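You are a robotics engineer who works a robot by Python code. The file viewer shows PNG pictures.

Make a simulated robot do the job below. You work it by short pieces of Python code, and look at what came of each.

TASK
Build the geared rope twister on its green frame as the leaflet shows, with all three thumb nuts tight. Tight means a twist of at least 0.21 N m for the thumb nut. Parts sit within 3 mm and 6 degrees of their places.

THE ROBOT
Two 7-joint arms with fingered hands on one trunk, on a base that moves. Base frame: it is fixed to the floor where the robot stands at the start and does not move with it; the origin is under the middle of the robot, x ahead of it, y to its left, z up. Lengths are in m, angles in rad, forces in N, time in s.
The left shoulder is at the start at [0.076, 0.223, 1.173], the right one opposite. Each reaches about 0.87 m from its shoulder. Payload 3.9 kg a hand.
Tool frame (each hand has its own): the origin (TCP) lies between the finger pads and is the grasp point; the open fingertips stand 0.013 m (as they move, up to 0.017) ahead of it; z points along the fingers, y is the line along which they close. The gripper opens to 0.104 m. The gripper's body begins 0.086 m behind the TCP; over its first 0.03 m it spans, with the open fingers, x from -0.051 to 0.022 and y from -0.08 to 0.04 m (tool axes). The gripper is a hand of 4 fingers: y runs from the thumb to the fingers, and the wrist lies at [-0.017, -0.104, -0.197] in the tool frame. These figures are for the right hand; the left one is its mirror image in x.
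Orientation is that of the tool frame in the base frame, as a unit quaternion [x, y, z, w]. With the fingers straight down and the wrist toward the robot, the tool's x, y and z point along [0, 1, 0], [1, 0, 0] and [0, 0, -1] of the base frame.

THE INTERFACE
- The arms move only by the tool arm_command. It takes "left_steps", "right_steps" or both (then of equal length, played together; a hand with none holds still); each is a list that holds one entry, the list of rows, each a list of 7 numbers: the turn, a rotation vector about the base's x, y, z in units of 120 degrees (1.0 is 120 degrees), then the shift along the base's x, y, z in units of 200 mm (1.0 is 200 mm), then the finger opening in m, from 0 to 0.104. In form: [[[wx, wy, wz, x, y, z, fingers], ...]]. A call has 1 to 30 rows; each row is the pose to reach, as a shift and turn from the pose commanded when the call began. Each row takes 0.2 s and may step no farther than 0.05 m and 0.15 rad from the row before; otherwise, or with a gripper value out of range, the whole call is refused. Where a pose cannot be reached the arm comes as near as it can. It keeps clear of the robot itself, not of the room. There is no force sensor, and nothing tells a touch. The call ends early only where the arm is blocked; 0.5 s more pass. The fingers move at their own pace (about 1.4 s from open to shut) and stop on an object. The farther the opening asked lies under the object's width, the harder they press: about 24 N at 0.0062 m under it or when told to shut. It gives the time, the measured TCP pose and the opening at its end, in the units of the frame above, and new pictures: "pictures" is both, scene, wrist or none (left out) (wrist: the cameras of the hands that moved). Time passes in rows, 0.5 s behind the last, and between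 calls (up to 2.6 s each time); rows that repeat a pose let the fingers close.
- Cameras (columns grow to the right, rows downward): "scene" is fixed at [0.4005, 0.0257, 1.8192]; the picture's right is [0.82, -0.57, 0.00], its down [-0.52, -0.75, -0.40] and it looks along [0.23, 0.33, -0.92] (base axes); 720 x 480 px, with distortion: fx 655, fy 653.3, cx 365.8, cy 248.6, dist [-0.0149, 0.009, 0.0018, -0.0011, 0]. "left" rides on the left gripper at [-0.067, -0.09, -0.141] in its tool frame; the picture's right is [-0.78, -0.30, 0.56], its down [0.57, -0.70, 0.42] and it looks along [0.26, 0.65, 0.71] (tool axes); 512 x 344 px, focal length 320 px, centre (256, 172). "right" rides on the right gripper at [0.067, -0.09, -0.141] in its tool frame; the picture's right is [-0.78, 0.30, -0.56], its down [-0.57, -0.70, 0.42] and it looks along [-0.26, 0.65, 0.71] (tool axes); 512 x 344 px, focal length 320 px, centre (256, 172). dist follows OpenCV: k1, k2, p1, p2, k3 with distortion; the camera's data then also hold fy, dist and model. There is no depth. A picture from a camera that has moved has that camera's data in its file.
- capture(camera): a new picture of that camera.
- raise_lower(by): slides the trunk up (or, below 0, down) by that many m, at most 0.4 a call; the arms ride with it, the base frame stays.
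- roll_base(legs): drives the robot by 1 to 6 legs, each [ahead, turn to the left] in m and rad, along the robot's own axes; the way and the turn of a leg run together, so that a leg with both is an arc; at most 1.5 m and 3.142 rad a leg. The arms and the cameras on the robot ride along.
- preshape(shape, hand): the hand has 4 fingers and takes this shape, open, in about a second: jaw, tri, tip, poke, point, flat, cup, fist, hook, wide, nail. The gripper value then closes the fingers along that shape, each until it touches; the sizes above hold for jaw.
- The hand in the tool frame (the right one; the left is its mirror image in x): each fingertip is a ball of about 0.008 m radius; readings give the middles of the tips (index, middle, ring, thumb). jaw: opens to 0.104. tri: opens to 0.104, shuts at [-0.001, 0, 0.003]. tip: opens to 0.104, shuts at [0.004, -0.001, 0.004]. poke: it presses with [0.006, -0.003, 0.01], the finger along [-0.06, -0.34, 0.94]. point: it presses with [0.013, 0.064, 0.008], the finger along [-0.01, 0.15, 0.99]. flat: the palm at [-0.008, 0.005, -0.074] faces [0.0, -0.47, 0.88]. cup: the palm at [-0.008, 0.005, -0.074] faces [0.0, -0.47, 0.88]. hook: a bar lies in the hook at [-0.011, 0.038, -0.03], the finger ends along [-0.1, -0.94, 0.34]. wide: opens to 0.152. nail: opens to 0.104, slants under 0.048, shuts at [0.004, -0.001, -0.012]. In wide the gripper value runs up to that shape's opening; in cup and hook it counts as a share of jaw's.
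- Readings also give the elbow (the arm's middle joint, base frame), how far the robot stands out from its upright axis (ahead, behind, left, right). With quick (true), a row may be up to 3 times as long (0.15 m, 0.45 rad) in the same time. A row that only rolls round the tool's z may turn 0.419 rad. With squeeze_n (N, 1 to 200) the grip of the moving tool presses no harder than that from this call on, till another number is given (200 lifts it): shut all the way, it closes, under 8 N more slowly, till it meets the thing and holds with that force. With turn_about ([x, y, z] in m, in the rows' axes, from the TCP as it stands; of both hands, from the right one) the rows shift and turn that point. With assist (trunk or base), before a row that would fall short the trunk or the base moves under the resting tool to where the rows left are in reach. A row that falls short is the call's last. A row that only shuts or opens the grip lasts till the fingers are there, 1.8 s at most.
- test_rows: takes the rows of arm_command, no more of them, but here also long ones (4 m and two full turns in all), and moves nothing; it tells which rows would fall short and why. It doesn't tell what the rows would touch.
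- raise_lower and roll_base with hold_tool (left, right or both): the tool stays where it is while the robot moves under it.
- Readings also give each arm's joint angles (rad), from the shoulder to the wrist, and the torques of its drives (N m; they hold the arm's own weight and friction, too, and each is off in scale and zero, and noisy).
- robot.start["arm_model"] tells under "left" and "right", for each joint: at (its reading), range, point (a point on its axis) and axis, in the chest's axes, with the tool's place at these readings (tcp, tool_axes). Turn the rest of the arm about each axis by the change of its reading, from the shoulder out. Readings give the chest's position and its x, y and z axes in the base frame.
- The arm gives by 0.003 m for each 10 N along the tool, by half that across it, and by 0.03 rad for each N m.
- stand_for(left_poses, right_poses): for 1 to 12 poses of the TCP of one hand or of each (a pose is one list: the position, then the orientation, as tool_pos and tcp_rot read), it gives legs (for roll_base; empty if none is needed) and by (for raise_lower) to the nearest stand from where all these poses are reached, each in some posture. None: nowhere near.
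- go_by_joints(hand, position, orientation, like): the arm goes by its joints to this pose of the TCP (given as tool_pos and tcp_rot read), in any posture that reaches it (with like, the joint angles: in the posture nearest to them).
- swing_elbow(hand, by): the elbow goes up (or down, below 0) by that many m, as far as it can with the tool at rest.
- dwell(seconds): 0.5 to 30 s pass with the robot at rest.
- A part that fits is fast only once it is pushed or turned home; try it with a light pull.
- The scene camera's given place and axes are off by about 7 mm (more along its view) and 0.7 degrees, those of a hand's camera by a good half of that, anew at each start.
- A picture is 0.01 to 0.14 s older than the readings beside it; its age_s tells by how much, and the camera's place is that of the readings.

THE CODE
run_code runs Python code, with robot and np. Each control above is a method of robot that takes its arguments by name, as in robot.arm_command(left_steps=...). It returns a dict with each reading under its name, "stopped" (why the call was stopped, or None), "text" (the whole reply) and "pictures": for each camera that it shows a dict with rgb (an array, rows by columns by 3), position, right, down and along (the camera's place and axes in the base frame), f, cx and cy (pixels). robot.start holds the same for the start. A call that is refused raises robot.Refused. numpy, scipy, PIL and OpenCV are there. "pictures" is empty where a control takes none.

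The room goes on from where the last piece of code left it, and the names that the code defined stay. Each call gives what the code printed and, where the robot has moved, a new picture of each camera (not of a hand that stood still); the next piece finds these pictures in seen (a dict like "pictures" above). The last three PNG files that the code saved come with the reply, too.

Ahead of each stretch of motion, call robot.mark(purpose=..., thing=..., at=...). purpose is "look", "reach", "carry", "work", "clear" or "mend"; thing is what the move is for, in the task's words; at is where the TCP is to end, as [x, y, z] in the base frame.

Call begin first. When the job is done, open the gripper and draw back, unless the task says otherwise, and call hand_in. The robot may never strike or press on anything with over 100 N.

Request:
begin()

```text
The code runs in /workdir/runs/start0.
time: 0.0
left_tool_pos: [0.4774, 0.4057, 1.1412]
left_tcp_rot: [0.707, 0.707, -0.001, 0.0]
left_finger_gap: 0.1037
left_shape: jaw
left_fingertips: [[-0.0128, 0.0591, 0.0033], [0.0112, 0.0598, 0.0047], [0.0349, 0.0597, 0.0005], [0.0001, -0.0602, 0.0007]]
left_joint angles: [0.283, 1.096, 0.447, 2.187, 1.182, -1.857, 0.438]
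left_joint torques: [10.07, 12.61, 8.82, 0.91, -0.66, 0.96, -0.05]
left_elbow: [0.1546, 0.4816, 1.0678]
right_tool_pos: [0.505, 0.0182, 1.1264]
right_tcp_rot: [0.707, 0.707, 0.0, 0.0]
right_finger_gap: 0.1035
right_shape: jaw
right_fingertips: [[0.0119, 0.0591, 0.0027], [-0.0107, 0.0596, 0.0034], [-0.0346, 0.0585, 0.0], [-0.0002, -0.0601, 0.0011]]
right_joint angles: [1.623, 0.852, -1.009, 1.803, -1.922, 1.656, -1.902]
right_joint torques: [16.17, 3.15, 10.19, 0.14, -0.03, -0.23, -0.05]
right_elbow: [0.3494, -0.3332, 1.2586]
trunk travel left (down, up): [-0.625, 0.315]
robot x, y, heading: [0.0001, 0.0023, 0.001]
stands out: [0.582, 0.235, 0.559, 0.399]
chest position: [0.0002, -0.0004, 1.1726]
chest axes: [[1.0, 0.0, -0.0002], [0.0, 1.0, -0.0001], [0.0002, 0.0001, 1.0]]
at 0 s; pictures: scene, right, left
```

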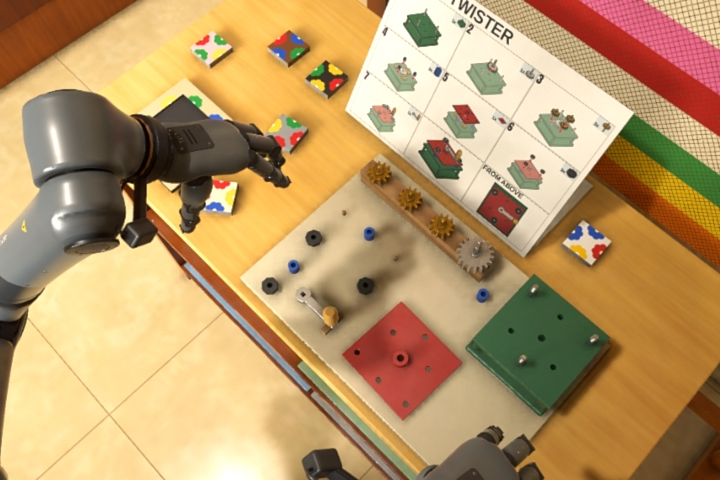

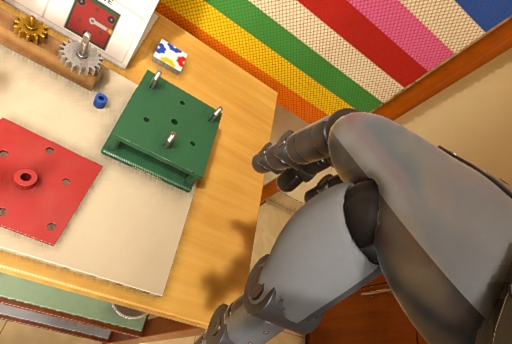

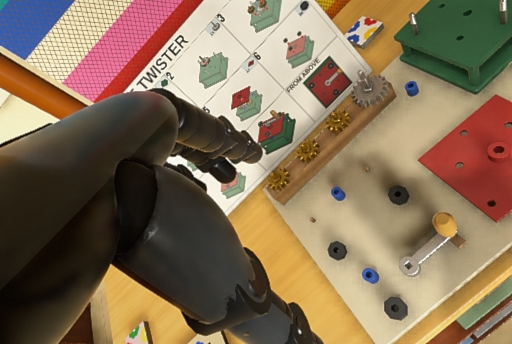

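```python
import numpy as np, cv2, json
from PIL import Image
st=robot.start
print(st.keys())
for k,v in st['pictures'].items():
    print(k,{a:(b if a!='rgb' else b.shape) for a,b in v.items()})
print(st['arm_model'])
def crop(p,box,s,name):
    im=Image.fromarray(p['rgb'] if isinstance(p,dict) else p).crop(box)
    im=im.resize((int(im.width*s),int(im.height*s)),Image.LANCZOS); im.save(name)
P0=st['pictures']
crop(P0['scene'],(340,0,640,260),4,'a.png')
crop(P0['scene'],(230,140,630,430),3.2,'b.png')
crop(P0['left'],(130,0,400,220),4.5,'c.png')
```

```text
dict_keys(['stopped', 'text', 'time', 'left_tool_pos', 'left_tcp_rot', 'left_finger_gap', 'left_shape', 'left_fingertips', 'left_joint angles', 'left_joint torques', 'left_elbow', 'right_tool_pos', 'right_tcp_rot', 'right_finger_gap', 'right_shape', 'right_fingertips', 'right_joint angles', 'right_joint torques', 'right_elbow', 'trunk travel left (down, up)', 'robot x, y, heading', 'stands out', 'chest position', 'chest axes', 'pictures', 'arm_model'])
scene {'position': array([0.4005, 0.0257, 1.8192]), 'right': array([ 0.8208, -0.5712,  0.    ]), 'down': array([-0.5232, -0.7519, -0.4011]), 'along': array([ 0.2291,  0.3292, -0.916 ]), 'f': 655.0, 'cx': 365.8, 'cy': 248.6, 'fy': 653.3, 'dist': array([-0.0149,  0.009 ,  0.0018, -0.0011,  0.    ]), 'model': 'radial', 'age_s': 0.035, 'rgb': (480, 720, 3)}
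right {'position': array([0.4146, 0.0841, 1.2666]), 'right': array([ 0.2962, -0.7762,  0.5567]), 'down': array([-0.701 , -0.5725, -0.4252]), 'along': array([ 0.6487, -0.2643, -0.7136]), 'f': 320.2, 'cx': 256.0, 'cy': 172.0, 'age_s': 0.033, 'rgb': (344, 512, 3)}
left {'position': array([0.3873, 0.3383, 1.2792]), 'right': array([-0.2952, -0.7762, -0.557 ]), 'down': array([-0.7027,  0.5714, -0.4239]), 'along': array([ 0.6473,  0.2663, -0.7142]), 'f': 320.2, 'cx': 256.0, 'cy': 172.0, 'age_s': 0.027, 'rgb': (344, 512, 3)}
{'left': {'at': [0.28309, 1.09659, 0.44628, 2.18707, 1.18124, -1.85773, 0.43773], 'range': [[-1.15192, 2.96706], [-0.40143, 2.56563], [-2.56563, 2.56563], [0.03491, 2.51327], [-2.86234, 2.86234], [-2.00713, 2.00713], [-3.00197, 3.00197]], 'point': [[0.0698, 0.1534, 0.0001], [0.0755, 0.2227, 0.0009], [0.0925, 0.2991, -0.0364], [0.1552, 0.4813, -0.1052], [0.2305, 0.4606, -0.0234], [0.3727, 0.4221, 0.1658], [0.4058, 0.4221, 0.1219]], 'axis': [[0.0001, -0.9553, -0.2956], [0.9602, -0.0826, 0.2669], [-0.1953, -0.8815, 0.4299], [0.5946, -0.455, -0.6628], [-0.5235, 0.4065, -0.7488], [-0.3387, -0.9057, -0.2549], [-0.6016, 0.0001, 0.7988]], 'slides': [False, False, False, False, False, False, False], 'tcp': [0.4771, 0.4053, -0.0307], 'tool_axes': [[0.0001, 1.0, -0.0001], [1.0, -0.0001, -0.0002], [-0.0002, -0.0001, -1.0]]}, 'right': {'at': [1.62385, 0.85224, -1.00828, 1.8038, -1.92196, 1.65702, -1.90276], 'range': [[-1.15192, 2.96706], [-0.40143, 2.56563], [-2.56563, 2.56563], [0.03491, 2.51327], [-2.86234, 2.86234], [-2.00713, 2.00713], [-3.00197, 3.00197]], 'point': [[0.0698, -0.1537, 0.0001], [0.0903, -0.2168, 0.0207], [0.1641, -0.2591, 0.0379], [0.3485, -0.3325, 0.0876], [0.3986, -0.238, 0.1243], [0.4002, 0.0003, 0.1505], [0.4333, 0.0003, 0.1066]], 'axis': [[-0.0001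, -0.9554, 0.2954], [0.0532, -0.295, -0.954], [0.8501, -0.4879, 0.1983], [-0.3245, -0.1887, 0.9269], [0.2073, 0.9419, 0.2643], [-0.7549, 0.3259, -0.5691], [0.602, 0.0002, -0.7985]], 'slides': [False, False, False, False, False, False, False], 'tcp': [0.5047, 0.0171, -0.046], 'tool_axes': [[-0.0002, 1.0, 0.0001], [1.0, 0.0002, 0.0002], [0.0002, 0.0001, -1.0]]}}
at 0 s; pictures: a.png, b.png, c.png
```

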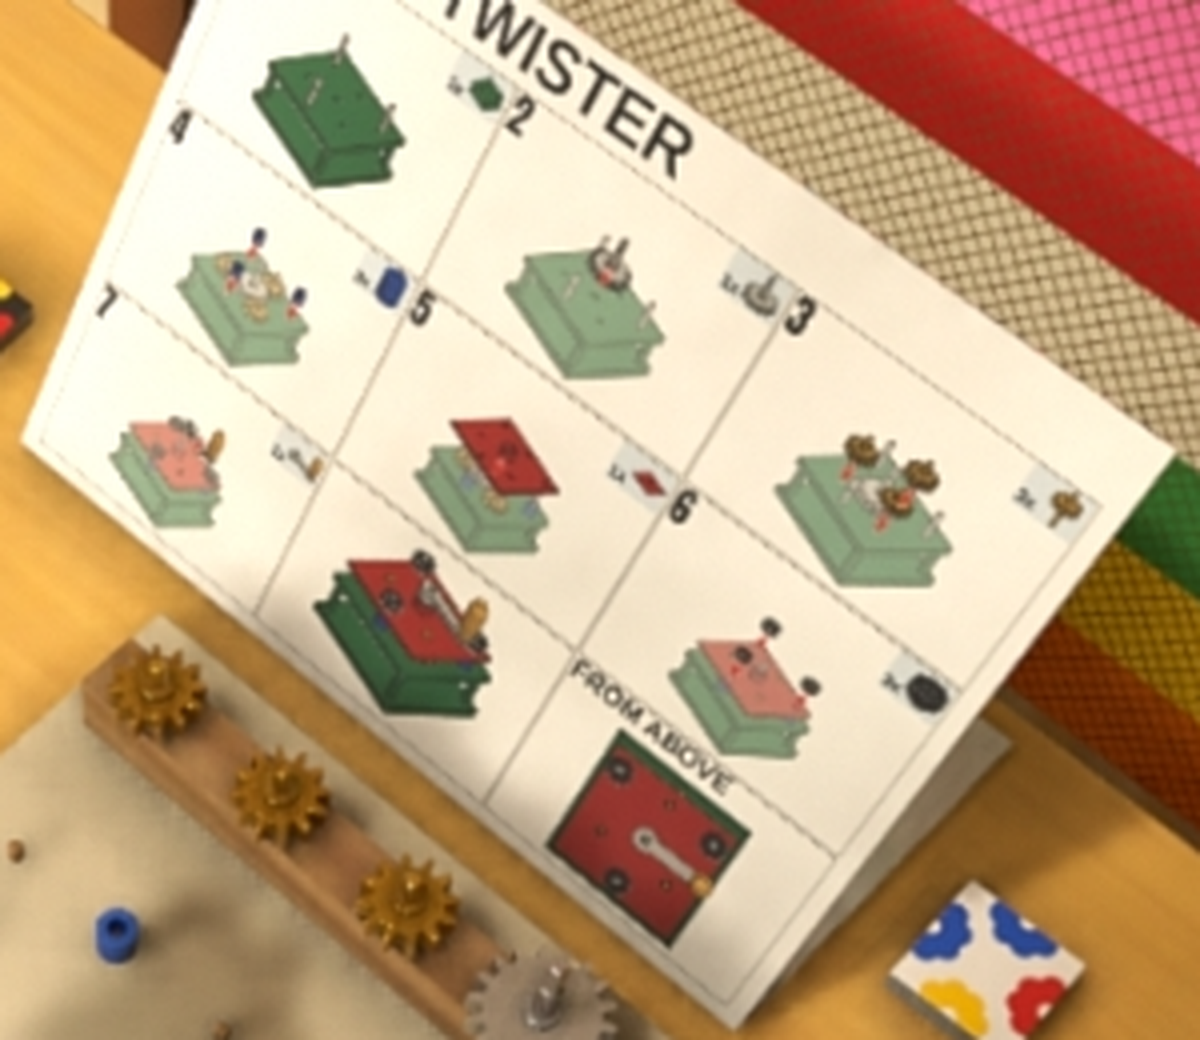

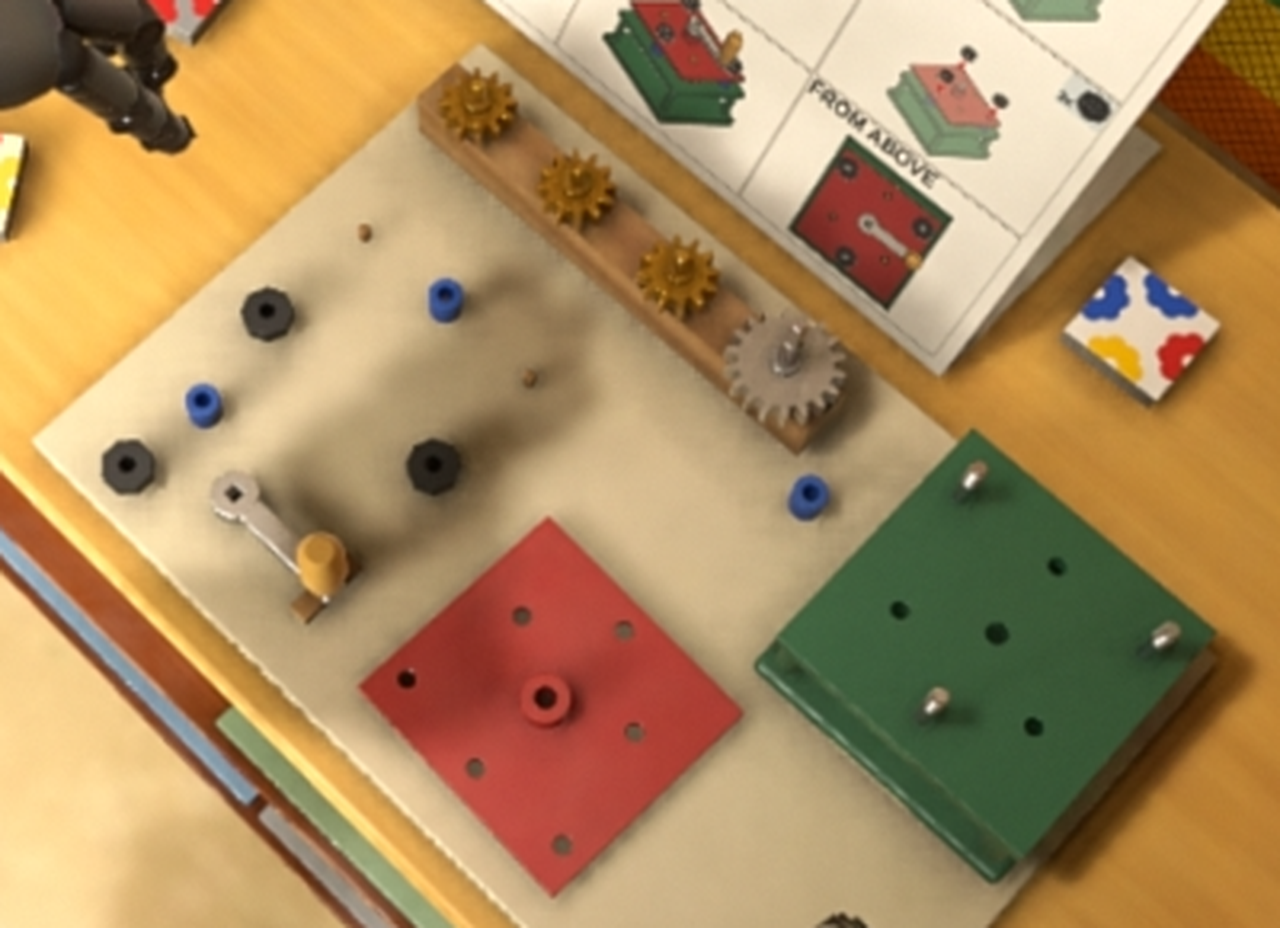

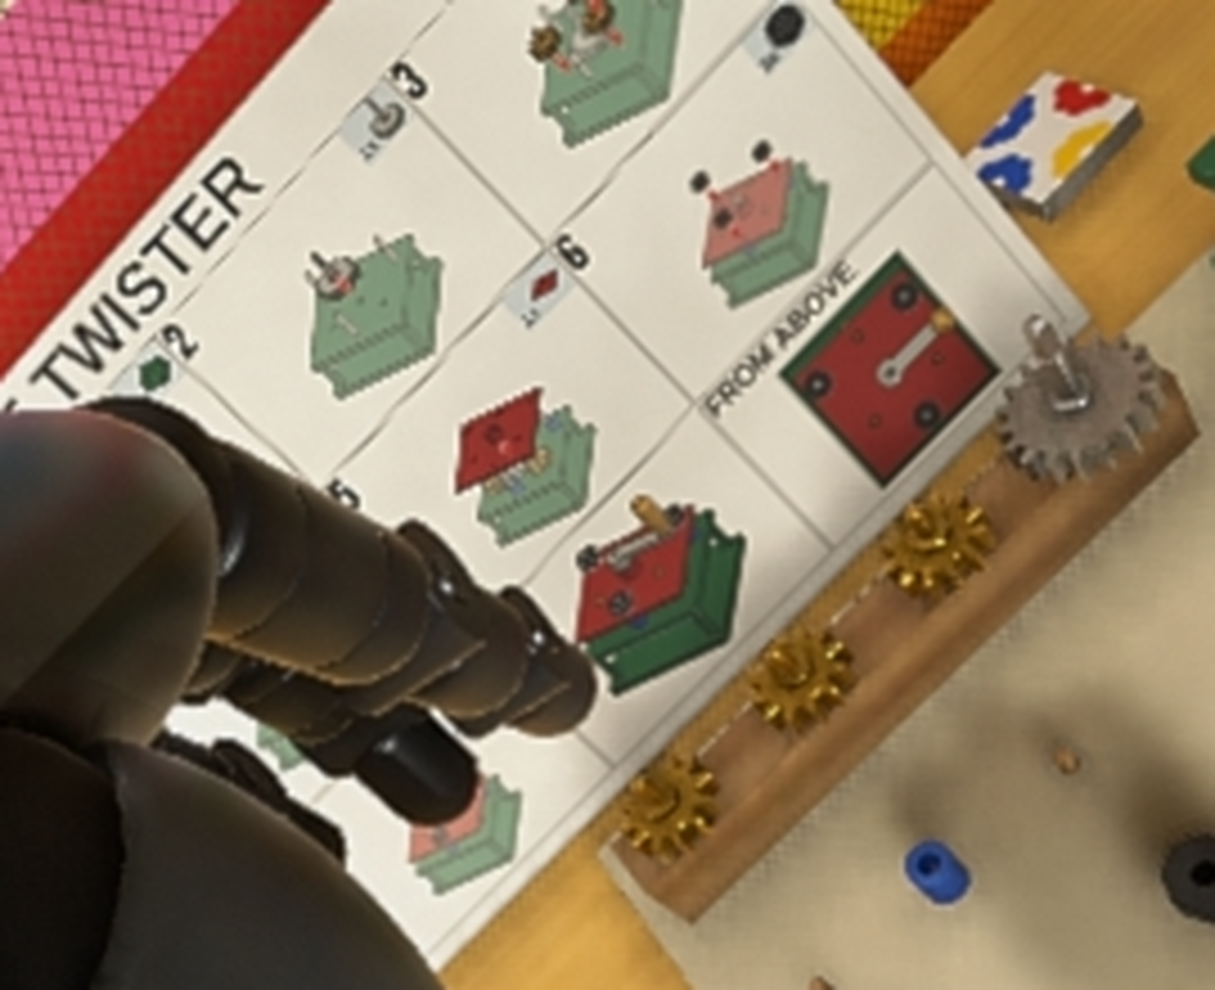

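```python
def grid(p,box,s,name,step=10):
    rgb=p['rgb'] if isinstance(p,dict) else p
    x0,y0,x1,y1=box
    M=np.array([[s,0,-x0*s],[0,s,-y0*s]],float)
    im=cv2.warpAffine(rgb,M,(int((x1-x0)*s),int((y1-y0)*s)),flags=cv2.INTER_CUBIC)
    im=np.ascontiguousarray(im)
    for x in range(int(np.ceil(x0/step))*step,x1,step):
        X=int((x-x0)*s); cv2.line(im,(X,0),(X,8),(255,255,0),1)
        if x%(2*step)==0: cv2.putText(im,str(x),(X-12,20),0,0.4,(255,255,255),1)
    for y in range(int(np.ceil(y0/step))*step,y1,step):
        Y=int((y-y0)*s); cv2.line(im,(0,Y),(8,Y),(255,255,0),1)
        if y%(2*step)==0: cv2.putText(im,str(y),(10,Y+4),0,0.4,(255,255,255),1)
    if name: Image.fromarray(im).save(name)
    return im
grid(P0['right'],(0,0,240,260),5,'a.png')
grid(P0['left'],(250,0,512,344),4,'b.png')
grid(P0['scene'],(450,220,630,420),6,'c.png')
```

```text
at 0 s; pictures: a.png, b.png, c.png
```

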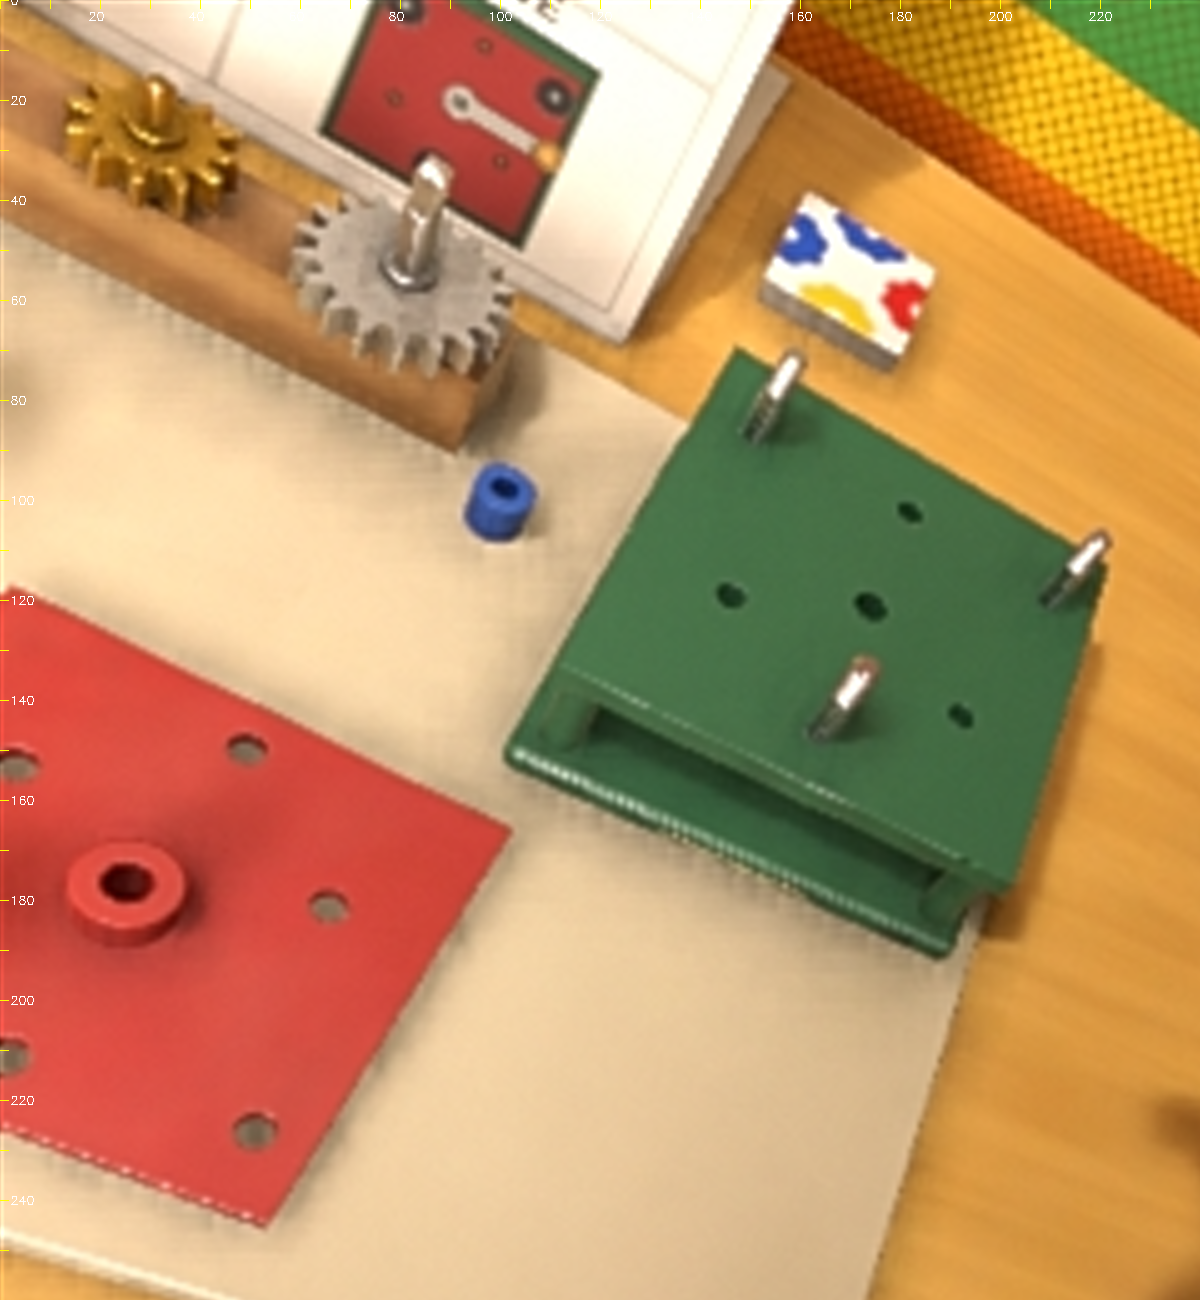

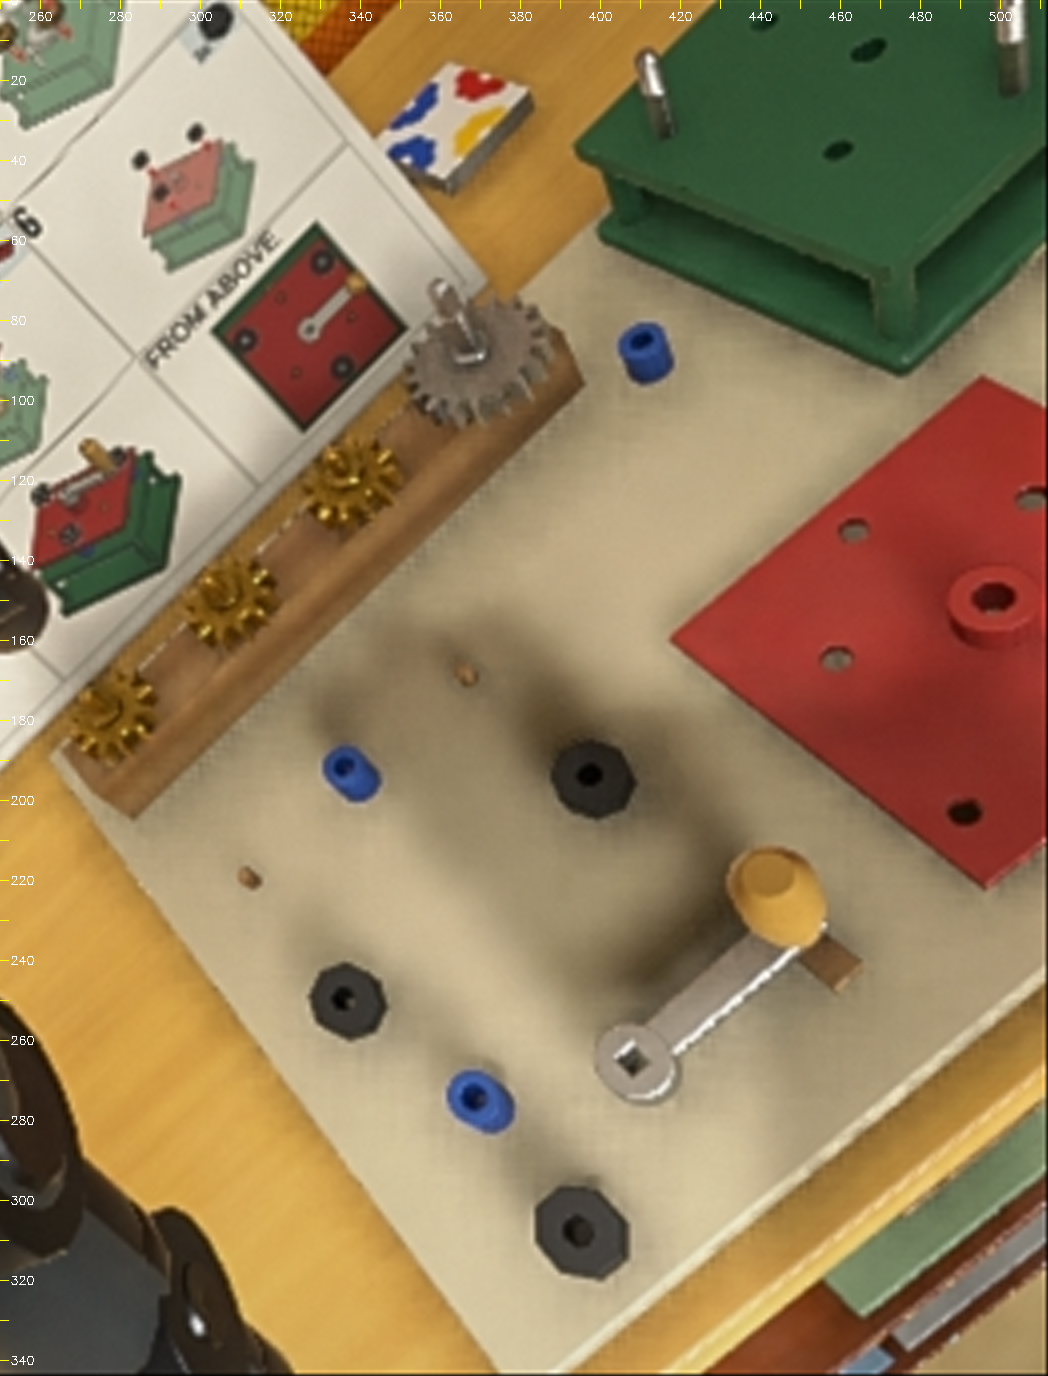

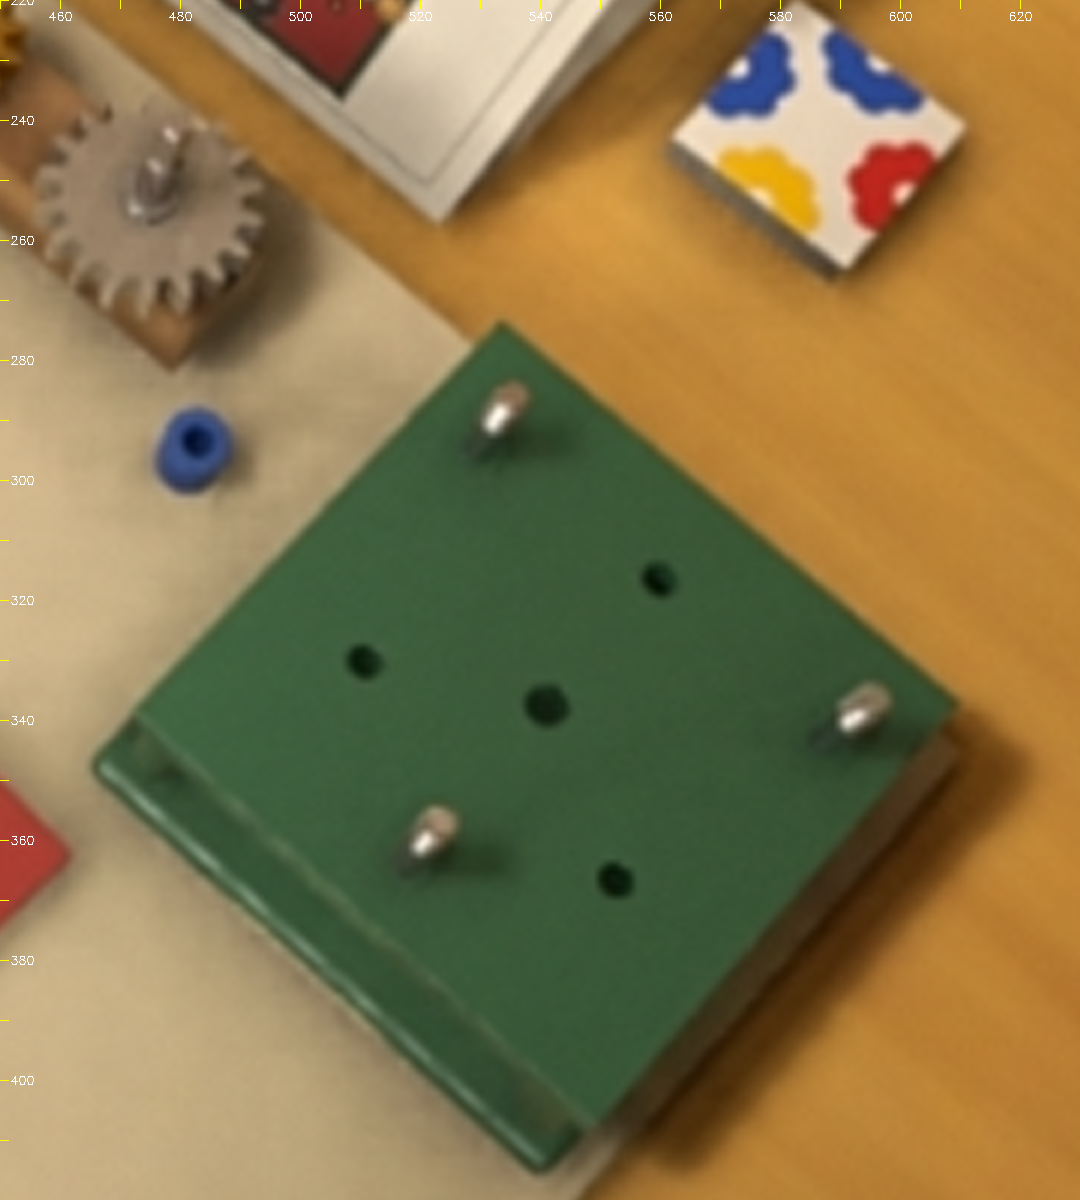

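```python
grid(P0['scene'],(235,190,405,345),7,'a.png')
grid(P0['scene'],(335,290,475,425),8,'b.png')
grid(P0['scene'],(350,145,505,290),8,'c.png')
```

```text
at 0 s; pictures: a.png, b.png, c.png
```

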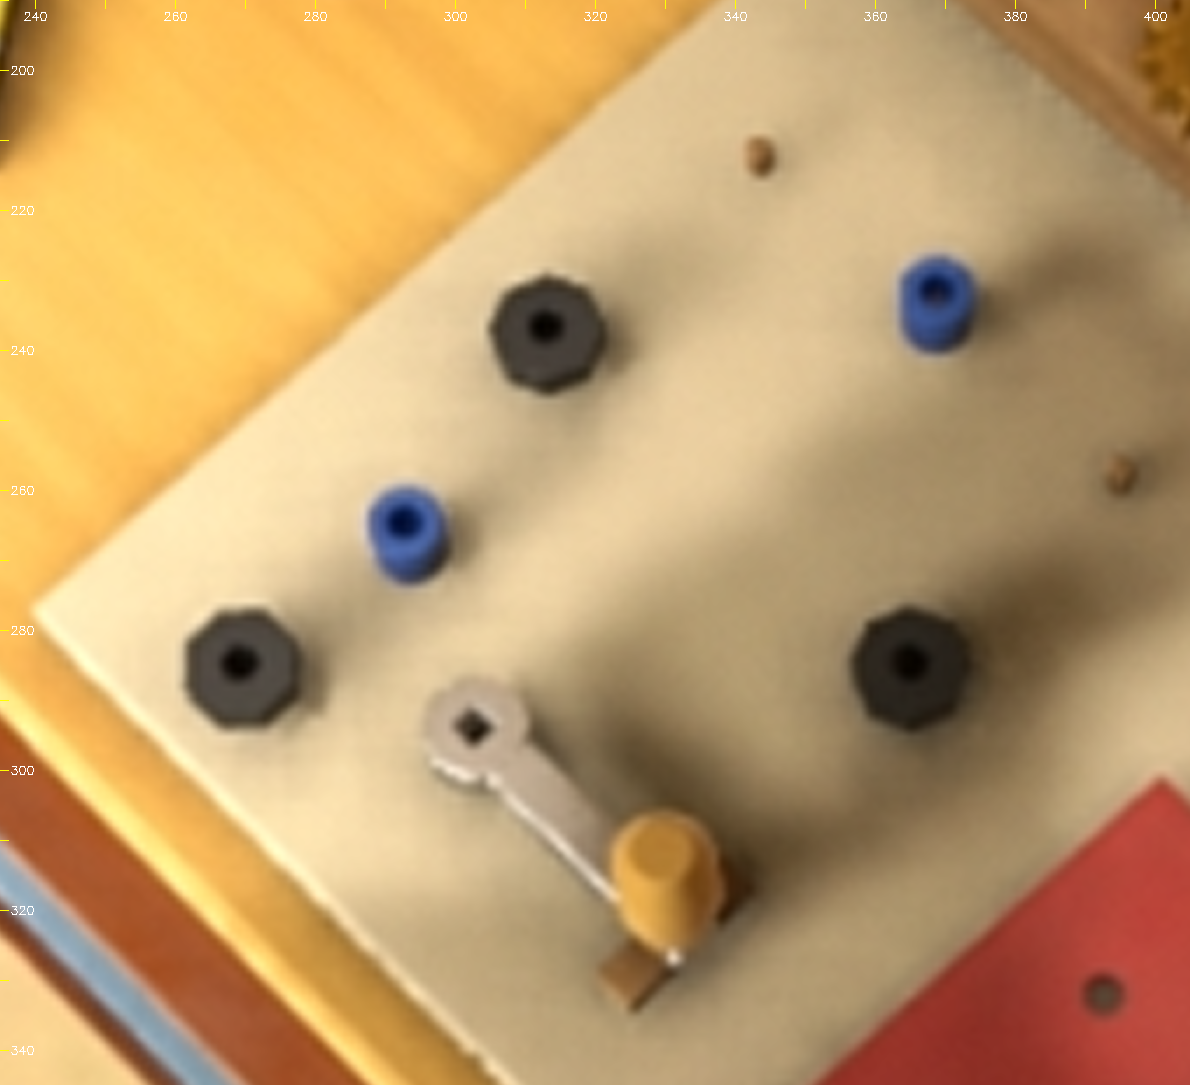

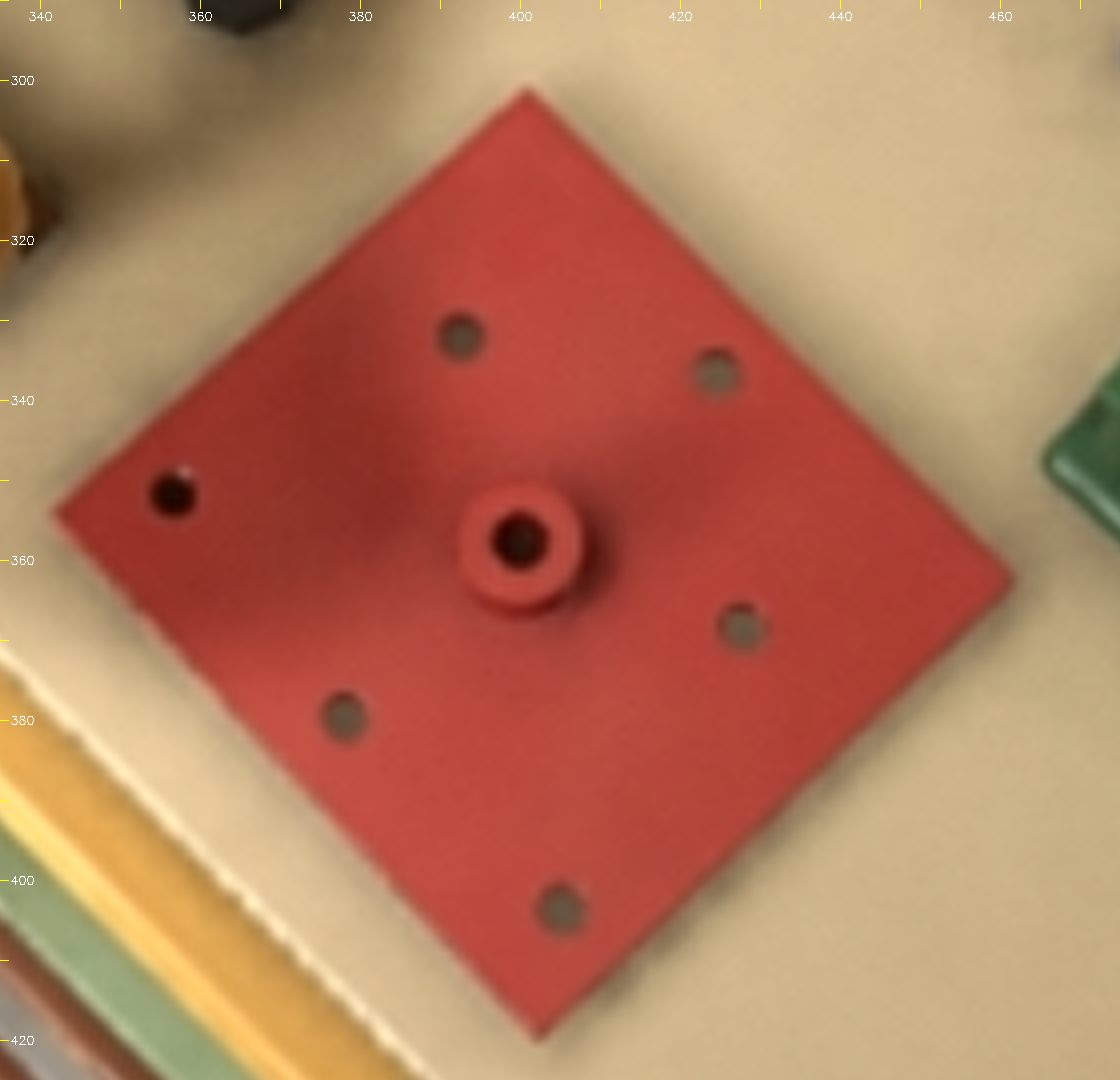

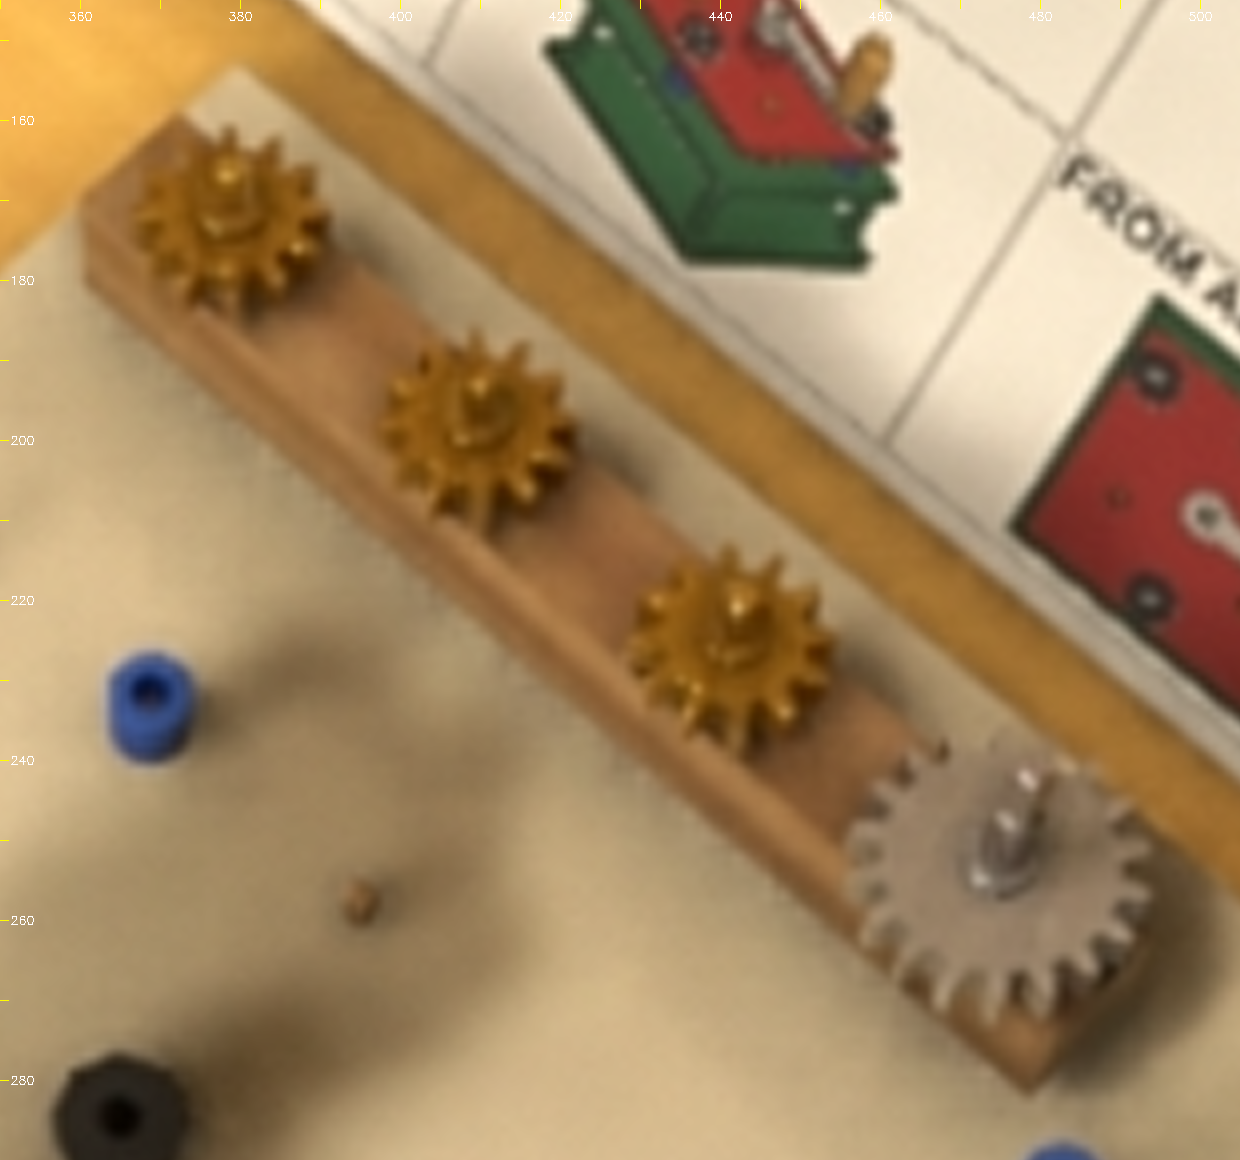

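```python
from scipy.spatial.transform import Rotation as Rot
from scipy.optimize import least_squares
np.set_printoptions(precision=4,suppress=True,linewidth=170)
CAL={'scene':np.zeros(6),'left':np.zeros(6),'right':np.zeros(6)}
VIEWS={}
def addview(name,cam,p):
    d=dict(p); d['cam']=cam; VIEWS[name]=d; return d
for c in ['scene','left','right']: addview(c[0]+'0',c,P0[c])
def camRT(v,cal=None):
    cal=CAL if cal is None else cal
    R=np.array([v['right'],v['down'],v['along']],float).T
    U,_,Vt=np.linalg.svd(R); R=U@Vt
    e=cal[v['cam']]
    return R@Rot.from_rotvec(e[:3]).as_matrix(), np.array(v['position'])+R@e[3:6]
def proj(v,X,cal=None):
    R,t=camRT(v,cal); X=np.asarray(X,float); q=(X-t)@R
    x=q[...,0]/q[...,2]; y=q[...,1]/q[...,2]
    if v.get('dist') is not None:
        k1,k2,p1,p2,k3=v['dist']; r2=x*x+y*y; f=1+k1*r2+k2*r2*r2+k3*r2**3
        x,y=x*f+2*p1*x*y+p2*(r2+2*x*x), y*f+p1*(r2+2*y*y)+2*p2*x*y
    return np.stack([v['f']*x+v['cx'],v.get('fy',v['f'])*y+v['cy']],-1)
def ray(v,uv,cal=None):
    R,t=camRT(v,cal)
    K=np.array([[v['f'],0,v['cx']],[0,v.get('fy',v['f']),v['cy']],[0,0,1]])
    n=cv2.undistortPoints(np.array([[uv]],float),K,np.array(v['dist']) if v.get('dist') is not None else None)[0,0]
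    d=R@np.array([n[0],n[1],1]); return t,d/np.linalg.norm(d)
def onz(v,uv,z):
    t,d=ray(v,uv); return t+d*(z-t[2])/d[2]
def tri(obs):
    A=np.zeros((3,3));b=np.zeros(3)
    for n,uv in obs.items():
        t,d=ray(VIEWS[n],uv); M=np.eye(3)-np.outer(d,d); A+=M;b+=M@t
    return np.linalg.solve(A,b)
OBS={
'hO':dict(s0=(541,337.5),r0=(174.2,121.2),l0=(467,12.25)),
'hA':dict(s0=(559.8,316.5),r0=(181.8,102.4),l0=(440.75,5)),
'hB':dict(s0=(510.7,330.3),r0=(146.2,119.2),l0=(459.5,37.5)),
'hC':dict(s0=(552.7,366.7),r0=(192.2,143.2)),
'g1':dict(s0=(533.7,273.5),r0=(147.4,69.2),l0=(394,37)),
'g2':dict(s0=(610,337.7),r0=(221.6,113.4)),
'g3':dict(s0=(549.5,407),r0=(202.6,176.4)),
'g4':dict(s0=(473,338.7),r0=(112,133),l0=(473.3,67)),
'S1':dict(s0=(535.3,286),r0=(158.8,71.2),l0=(411.5,14)),
'S2':dict(s0=(595.5,336.3),r0=(220,107.4)),
'S3':dict(s0=(523.3,357),r0=(173,132.8)),
'rc1':dict(s0=(401,300.75),r0=(2,117),l0=(417.25,159.5)),
'rc2':dict(s0=(462.25,362.4),r0=(102.8,166),l0=(495.5,93.75)),
'rc3':dict(s0=(402.25,420.5),r0=(53,245.4)),
'rc4':dict(s0=(341.25,354.1),l0=(496.75,222.25)),
'rh1':dict(s0=(392.6,332.1),r0=(3,153.2),l0=(459,164.5)),
'rh2':dict(s0=(424.6,336.5),r0=(49.2,149.8),l0=(463.5,132.75)),
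'rh3':dict(s0=(427.75,368.4),r0=(65.6,181.4),l0=(508,124.75)),
'rh4':dict(s0=(405.25,403.5),r0=(51,226.4)),
'rh5':dict(s0=(378,379.6),r0=(1.6,211.4)),
'rh6':dict(s0=(356.6,351.9),l0=(491,203)),
'boss':dict(s0=(400,357.6),r0=(25.4,176.4),l0=(498.25,149.5)),
'sp1':dict(s0=(292.7,264.6),l0=(368.5,274.5)),
'sp2':dict(s0=(368.7,231.4),l0=(336,191.75)),
'sp3':dict(s0=(482.8,293.5),l0=(410.5,85),r0=(100.8,97.4)),
'n1':dict(s0=(269.3,284.7),l0=(394.5,307.75)),
'n2':dict(s0=(313,236.7),l0=(336,249.5)),
'n3':dict(s0=(364.9,284.7),l0=(397.5,193.75)),
'ck':dict(s0=(302.6,293.7),l0=(407.75,265)),
'knob':dict(s0=(329.4,311.1),l0=(442.25,218.25)),
'peg1':dict(s0=(343.6,211.4),l0=(311.5,218.75)),
'peg2':dict(s0=(395,256.9),l0=(366.25,168)),
'suntop':dict(s0=(479,241.9),r0=(87,33),l0=(360,72)),
'mat2':dict(s0=(379.75,152.75),l0=(262.5,189.25)),
'rk1':dict(s0=(478.75,281.6),r0=(91.6,90.6),l0=(396.25,95.75)),
'rk2':dict(s0=(360.6,180.4),l0=(283.25,205)),
}
PT={}
def bundle(extra=None,verbose=True):
    names=[n for n in OBS if len(OBS[n])>1]; cams=['scene','left','right']
    X0=np.array([tri(OBS[n]) for n in names])
    byv={}
    for i,n in enumerate(names):
        for vn,uv in OBS[n].items(): byv.setdefault(vn,[]).append((i,uv))
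    sig={'scene':np.r_[[0.008]*3,0.004,0.004,0.007],'left':np.r_[[0.005]*3,[0.003]*3],'right':np.r_[[0.005]*3,[0.003]*3]}
    def f(x):
        cal={c:x[6*i:6*i+6] for i,c in enumerate(cams)}; X=x[18:].reshape(-1,3); r=[]
        for vn,l in byv.items():
            idx=[a for a,_ in l]; r.append(((proj(VIEWS[vn],X[idx],cal)-np.array([b for _,b in l]))/0.4).ravel())
        for c in cams: r.append(cal[c]/sig[c])
        if extra: r.append(extra(dict(zip(names,X)),cal))
        return np.concatenate(r)
    s=least_squares(f,np.r_[np.concatenate([CAL[c] for c in cams]),X0.ravel()],loss='soft_l1',x_scale=0.001)
    for i,c in enumerate(cams): CAL[c]=s.x[6*i:6*i+6]
    for n,X in zip(names,s.x[18:].reshape(-1,3)):
        PT[n]=X
        if verbose: print(n,X,{vn:np.round(proj(VIEWS[vn],X)-uv,1).tolist() for vn,uv in OBS[n].items()})
    print(CAL)
def flat(P,cal):
    r=[]
    for g in (['hO','hA','hB','hC','g1','g2','g3','g4'],['rc1','rc2','rc3','rc4','rh1','rh2','rh3','rh4','rh5','rh6'],['sp1','sp2','sp3'],['n1','n2','n3'],['S1','S2','S3']):
        z=np.array([P[k][2] for k in g]); r+=list((z-z.mean())/0.0005)
    return np.array(r)
bundle(flat)
```

```text
hO [0.7691 0.0938 0.8603] {'s0': [0.2, -0.0], 'r0': [-0.0, 0.0], 'l0': [0.1, 0.3]}
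hA [0.8142 0.1027 0.8603] {'s0': [0.2, -0.1], 'r0': [0.1, -0.1], 'l0': [0.3, 0.8]}
hB [0.7387 0.1284 0.8603] {'s0': [0.2, -0.1], 'r0': [-0.1, -0.0], 'l0': [0.1, 0.2]}
hC [0.754  0.0503 0.8601] {'s0': [-0.1, -0.0], 'r0': [0.1, -0.0]}
g1 [0.8267 0.179  0.8601] {'s0': [-0.1, 0.2], 'r0': [-0.3, 0.1], 'l0': [-0.4, -0.9]}
g2 [0.8541 0.0349 0.8601] {'s0': [-0.2, -0.1], 'r0': [0.5, 0.0]}
g3 [0.7113 0.0084 0.8601] {'s0': [-0.1, -0.0], 'r0': [0.2, -0.0]}
g4 [0.6832 0.1506 0.86  ] {'s0': [-0.2, 0.1], 'r0': [-0.0, -0.1], 'l0': [-0.0, -0.2]}
S1 [0.7975 0.1559 0.9012] {'s0': [-0.0, 0.1], 'r0': [0.0, 0.0], 'l0': [-0.1, -0.0]}
S2 [0.8189 0.0478 0.9011] {'s0': [-0.1, -0.0], 'r0': [0.2, -0.1]}
S3 [0.7139 0.0839 0.9012] {'s0': [-0.0, -0.3], 'r0': [0.1, 0.4]}
rc1 [0.6433 0.2749 0.8028] {'s0': [-0.1, -0.1], 'r0': [0.1, 0.0], 'l0': [-0.0, 0.0]}
rc2 [0.663  0.1377 0.8027] {'s0': [0.1, -0.1], 'r0': [-0.2, -0.1], 'l0': [0.2, -0.1]}
rc3 [0.5331 0.1193 0.8028] {'s0': [-0.3, -0.2], 'r0': [0.2, 0.1]}
rc4 [0.5137 0.2564 0.8027] {'s0': [-0.3, 0.2], 'l0': [-0.1, -0.2]}
rh1 [0.6016 0.2394 0.8028] {'s0': [0.1, 0.1], 'r0': [0.1, -0.2], 'l0': [0.1, 0.3]}
rh2 [0.6391 0.2046 0.8028] {'s0': [0.0, 0.1], 'r0': [-0.0, 0.1], 'l0': [-0.2, -0.0]}
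rh3 [0.6128 0.1607 0.8028] {'s0': [0.1, -0.0], 'r0': [0.0, -0.2], 'l0': [0.2, 0.2]}
rh4 [0.5518 0.1364 0.8028] {'s0': [0.1, 0.2], 'r0': [-0.1, -0.2]}
rh5 [0.539  0.1901 0.8028] {'s0': [0.3, 0.1], 'r0': [-0.2, -0.0]}
rh6 [0.5363 0.2455 0.8028] {'s0': [0.1, -0.1], 'l0': [0.0, 0.1]}
boss [0.5845 0.1968 0.8178] {'s0': [0.1, -0.1], 'r0': [-0.0, 0.0], 'l0': [0.1, 0.0]}
sp1 [0.5303 0.4235 0.8162] {'s0': [-0.1, -0.1], 'l0': [0.1, -0.1]}
sp2 [0.6673 0.4018 0.8163] {'s0': [-0.0, 0.0], 'l0': [-0.0, -0.1]}
sp3 [0.7561 0.2065 0.8163] {'s0': [-0.1, -0.0], 'l0': [-0.0, 0.1], 'r0': [0.1, 0.1]}
n1 [0.4806 0.4166 0.8128] {'s0': [-0.2, -0.0], 'l0': [0.0, -0.1]}
n2 [0.5858 0.4481 0.8128] {'s0': [0.0, 0.0], 'l0': [-0.0, 0.0]}
n3 [0.6089 0.328  0.8128] {'s0': [0.1, -0.1], 'l0': [0.1, 0.1]}
ck [0.5175 0.373  0.8118] {'s0': [0.1, -0.2], 'l0': [0.1, 0.1]}
knob [0.529  0.3071 0.8662] {'s0': [-0.1, 0.2], 'l0': [-0.1, -0.1]}
peg1 [0.6564 0.4617 0.8058] {'s0': [-0.0, -0.1], 'l0': [0.1, 0.0]}
peg2 [0.6791 0.3417 0.806 ] {'s0': [-0.0, 0.3], 'l0': [-0.3, -0.1]}
suntop [0.777  0.2618 0.8927] {'s0': [0.1, 0.0], 'r0': [-0.5, 0.5], 'l0': [-0.3, -0.6]}
mat2 [0.7785 0.5268 0.7965] {'s0': [0.0, 0.1], 'l0': [-0.2, 0.0]}
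rk1 [0.7699 0.2291 0.7985] {'s0': [0.2, 0.3], 'r0': [-0.3, -0.1], 'l0': [-0.1, -0.0]}
rk2 [0.7178 0.4997 0.7971] {'s0': [-0.1, -0.3], 'l0': [0.3, -0.0]}
{'scene': array([-0.0072, -0.0014, -0.0037,  0.001 ,  0.0009,  0.0037]), 'left': array([-0.0028, -0.0072,  0.0101, -0.0006,  0.0008,  0.0048]), 'right': array([-0.0008,  0.0047, -0.0023,  0.0023,  0.0007, -0.0049])}
at 0 s; pictures: none, as the robot has not moved
```

```python
AM=st['arm_model']
def fk(side,q,allp=False):
    m=AM[side]; R=np.eye(3); t=np.zeros(3); pts=[];axs=[]
    for i in range(7):
        a=np.array(m['axis'][i]); p=np.array(m['point'][i])
        pts.append(R@p+t); axs.append(R@a)
        Ri=Rot.from_rotvec(a/np.linalg.norm(a)*(q[i]-m['at'][i])).as_matrix()
        t=t+R@(p-Ri@p); R=R@Ri
    P=R@np.array(m['tcp'])+t; Rt=R@np.array(m['tool_axes']).T
    return (P,Rt,np.array(pts),np.array(axs)) if allp else (P,Rt)
R0=np.array([[0,1,0],[1,0,0],[0,0,-1.]])
def Ry(deg): return Rot.from_euler('z',deg,degrees=True).as_matrix()@R0
def ik(side,P,R,q0,it=60,marg=0.05):
    q=np.array(q0,float); rg=np.array(AM[side]['range']); lo=rg[:,0]+marg; hi=rg[:,1]-marg; mid=(lo+hi)/2
    for k in range(it):
        p,r,pts,axs=fk(side,q,True)
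        e=np.r_[P-p,0.3*Rot.from_matrix(R@r.T).as_rotvec()]
        J=np.r_[np.cross(axs,p-pts).T,0.3*axs.T]
        if np.linalg.norm(e)<2e-4 and k>3: break
        Jp=J.T@np.linalg.inv(J@J.T+1e-4*np.eye(6))
        u=(q-mid)/(hi-lo)*2
        dq=Jp@e+(np.eye(7)-Jp@J)@(-0.1*u**5)
        dq*=min(1,0.3/np.abs(dq).max()); q=np.clip(q+dq,lo,hi)
    return q,np.linalg.norm(e)
s0=VIEWS['s0']
for n,uv,z in [('mat',(239.3,276.9),.797),('edge1',(235,291),.793),('edge2',(335,390),.793),('edge3',(125,183),.793),('edge4',(420,478),.793),('leafL',(346,110),.793),('leafR',(523,257),.793)]:
    print(n,onz(s0,uv,z))
r0=VIEWS['r0'];l0=VIEWS['l0']
print('leaflet top right',tri(dict(s0=(634,113),l0=(280,-45))))
print('drawer knob',[onz(r0,(128,315),z) for z in (.7,.6,.5)])
def yawrange(side,P,chest,hd=0):
    Rb=Rot.from_euler('z',hd,degrees=True).as_matrix()
    Pc=Rb.T@(np.array(P)-np.array(chest)); y0=-30 if side=='left' else 30
    q,e=ik(side,Pc,Rb.T@Ry(y0),AM[side]['at'],200)
    if e>1e-3: return None
    out=[]
    for s in(-1,1):
        qq=q.copy(); y=y0
        while abs(y)<260:
            q2,e=ik(side,Pc,Rb.T@Ry(y+s*10),qq)
            if e>1e-3: break
            qq=q2;y+=s*10
        out.append(y)
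    return out
for bx in (0.1,0.16,0.22):
  for cz in (1.1,1.2,1.3):
    print(bx,cz,[(n,yawrange('left',P,(bx,0,cz))) for n,P in [('S2',(.819,.048,.895)),('S3',(.714,.084,.895)),('pl',(.585,.197,.812)),('n1',(.48,.417,.81)),('p3',(.74,.47,.86))]],'R',yawrange('right',(.8,.156,.895),(bx,0,cz)))
```

```text
mat [0.4482 0.4626 0.797 ]
edge1 [0.4299 0.4468 0.793 ]
edge2 [0.4757 0.2168 0.793 ]
edge3 [0.3714 0.735  0.793 ]
edge4 [0.5073 0.0372 0.793 ]
leafL [0.7816 0.641  0.793 ]
leafR [0.8614 0.2232 0.793 ]
leaflet top right [1.0374 0.2505 1.009 ]
drawer knob [array([ 0.5227, -0.0262,  0.7   ]), array([ 0.5421, -0.0454,  0.6   ]), array([ 0.5616, -0.0646,  0.5   ])]
0.1 1.1 [('S2', [-80, 70]), ('S3', [-150, 120]), ('pl', [-240, 70]), ('n1', [-210, 10]), ('p3', [-70, 130])] R [-10, 30]
0.1 1.2 [('S2', [-80, 60]), ('S3', [-150, 70]), ('pl', [-240, 90]), ('n1', [-210, 150]), ('p3', [-60, 120])] R None
0.1 1.3 [('S2', [-60, 50]), ('S3', [-120, 110]), ('pl', [-230, 130]), ('n1', [-210, 220]), ('p3', [-40, 110])] R None
0.16 1.1 [('S2', [-120, 100]), ('S3', [-230, 100]), ('pl', None), ('n1', [-210, -30]), ('p3', [-100, 160])] R [-40, 40]
0.16 1.2 [('S2', [-110, 90]), ('S3', [-230, 60]), ('pl', [-250, 90]), ('n1', [-220, 140]), ('p3', [-90, 160])] R [-30, 40]
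0.16 1.3 [('S2', [-90, 80]), ('S3', [-220, 90]), ('pl', [-250, 120]), ('n1', [-220, 240]), ('p3', [-70, 140])] R [-10, 30]
0.22 1.1 [('S2', [-160, 110]), ('S3', [-240, 90]), ('pl', None), ('n1', None), ('p3', [-150, 140])] R [-60, 50]
0.22 1.2 [('S2', [-160, 50]), ('S3', [-240, 60]), ('pl', [-260, 100]), ('n1', [-220, 0]), ('p3', [-180, 190])] R [-50, 50]
0.22 1.3 [('S2', [-130, 110]), ('S3', [-240, 80]), ('pl', [-260, 120]), ('n1', [-240, 170]), ('p3', [-110, 180])] R [-40, 40]
at 0 s; pictures: none, as the robot has not moved
```

```python
def pose(P,yaw): return list(map(float,P))+Rot.from_matrix(Ry(yaw)).as_quat().tolist()
def sf(**k):
    r=robot.stand_for(**k); print(r['text'] if isinstance(r,dict) else r)
sf(left_poses=[pose((.819,.048,.89),y) for y in(-90,0,70)]+[pose((.74,.47,.86),0),pose((.48,.417,.81),0),pose((.585,.197,.81),-150),pose((.585,.197,.81),60)])
for x in (0.9,0.95,1.0,1.05,1.1): sf(left_poses=[pose((x,.2,.89),0)],right_poses=[pose((x,-.1,.89),0)])
for n in ['r0','l0','s0']: print(n,proj(VIEWS[n],[[.3,.2,.3],[.35,0,.3],[.4,.25,.25]]))
```

```text
legs: [[0.15, 0.0], [0.0, -0.524]]
by: 0.0
legs: [[0.225, 0.0]]
by: 0.0
legs: [[0.225, 0.0]]
by: -0.1
legs: [[0.0, -0.464], [0.8385, 0.0], [0.0, 0.726]]
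by: 0.0
legs: [[0.0, -0.464], [0.8385, 0.0], [0.0, 0.726]]
by: 0.0
legs: [[0.0, -0.464], [0.8385, 0.0], [0.0, 0.726]]
by: 0.0
r0 [[-108.4341  402.3801]
 [  18.8248  410.8442]
 [ -79.033   335.7345]]
l0 [[624.5076 379.9894]
 [716.1191 304.1153]
 [547.5115 337.466 ]]
s0 [[281.6857 486.4365]
 [352.1685 555.164 ]
 [309.7641 442.7598]]
at 0 s; pictures: scene
```

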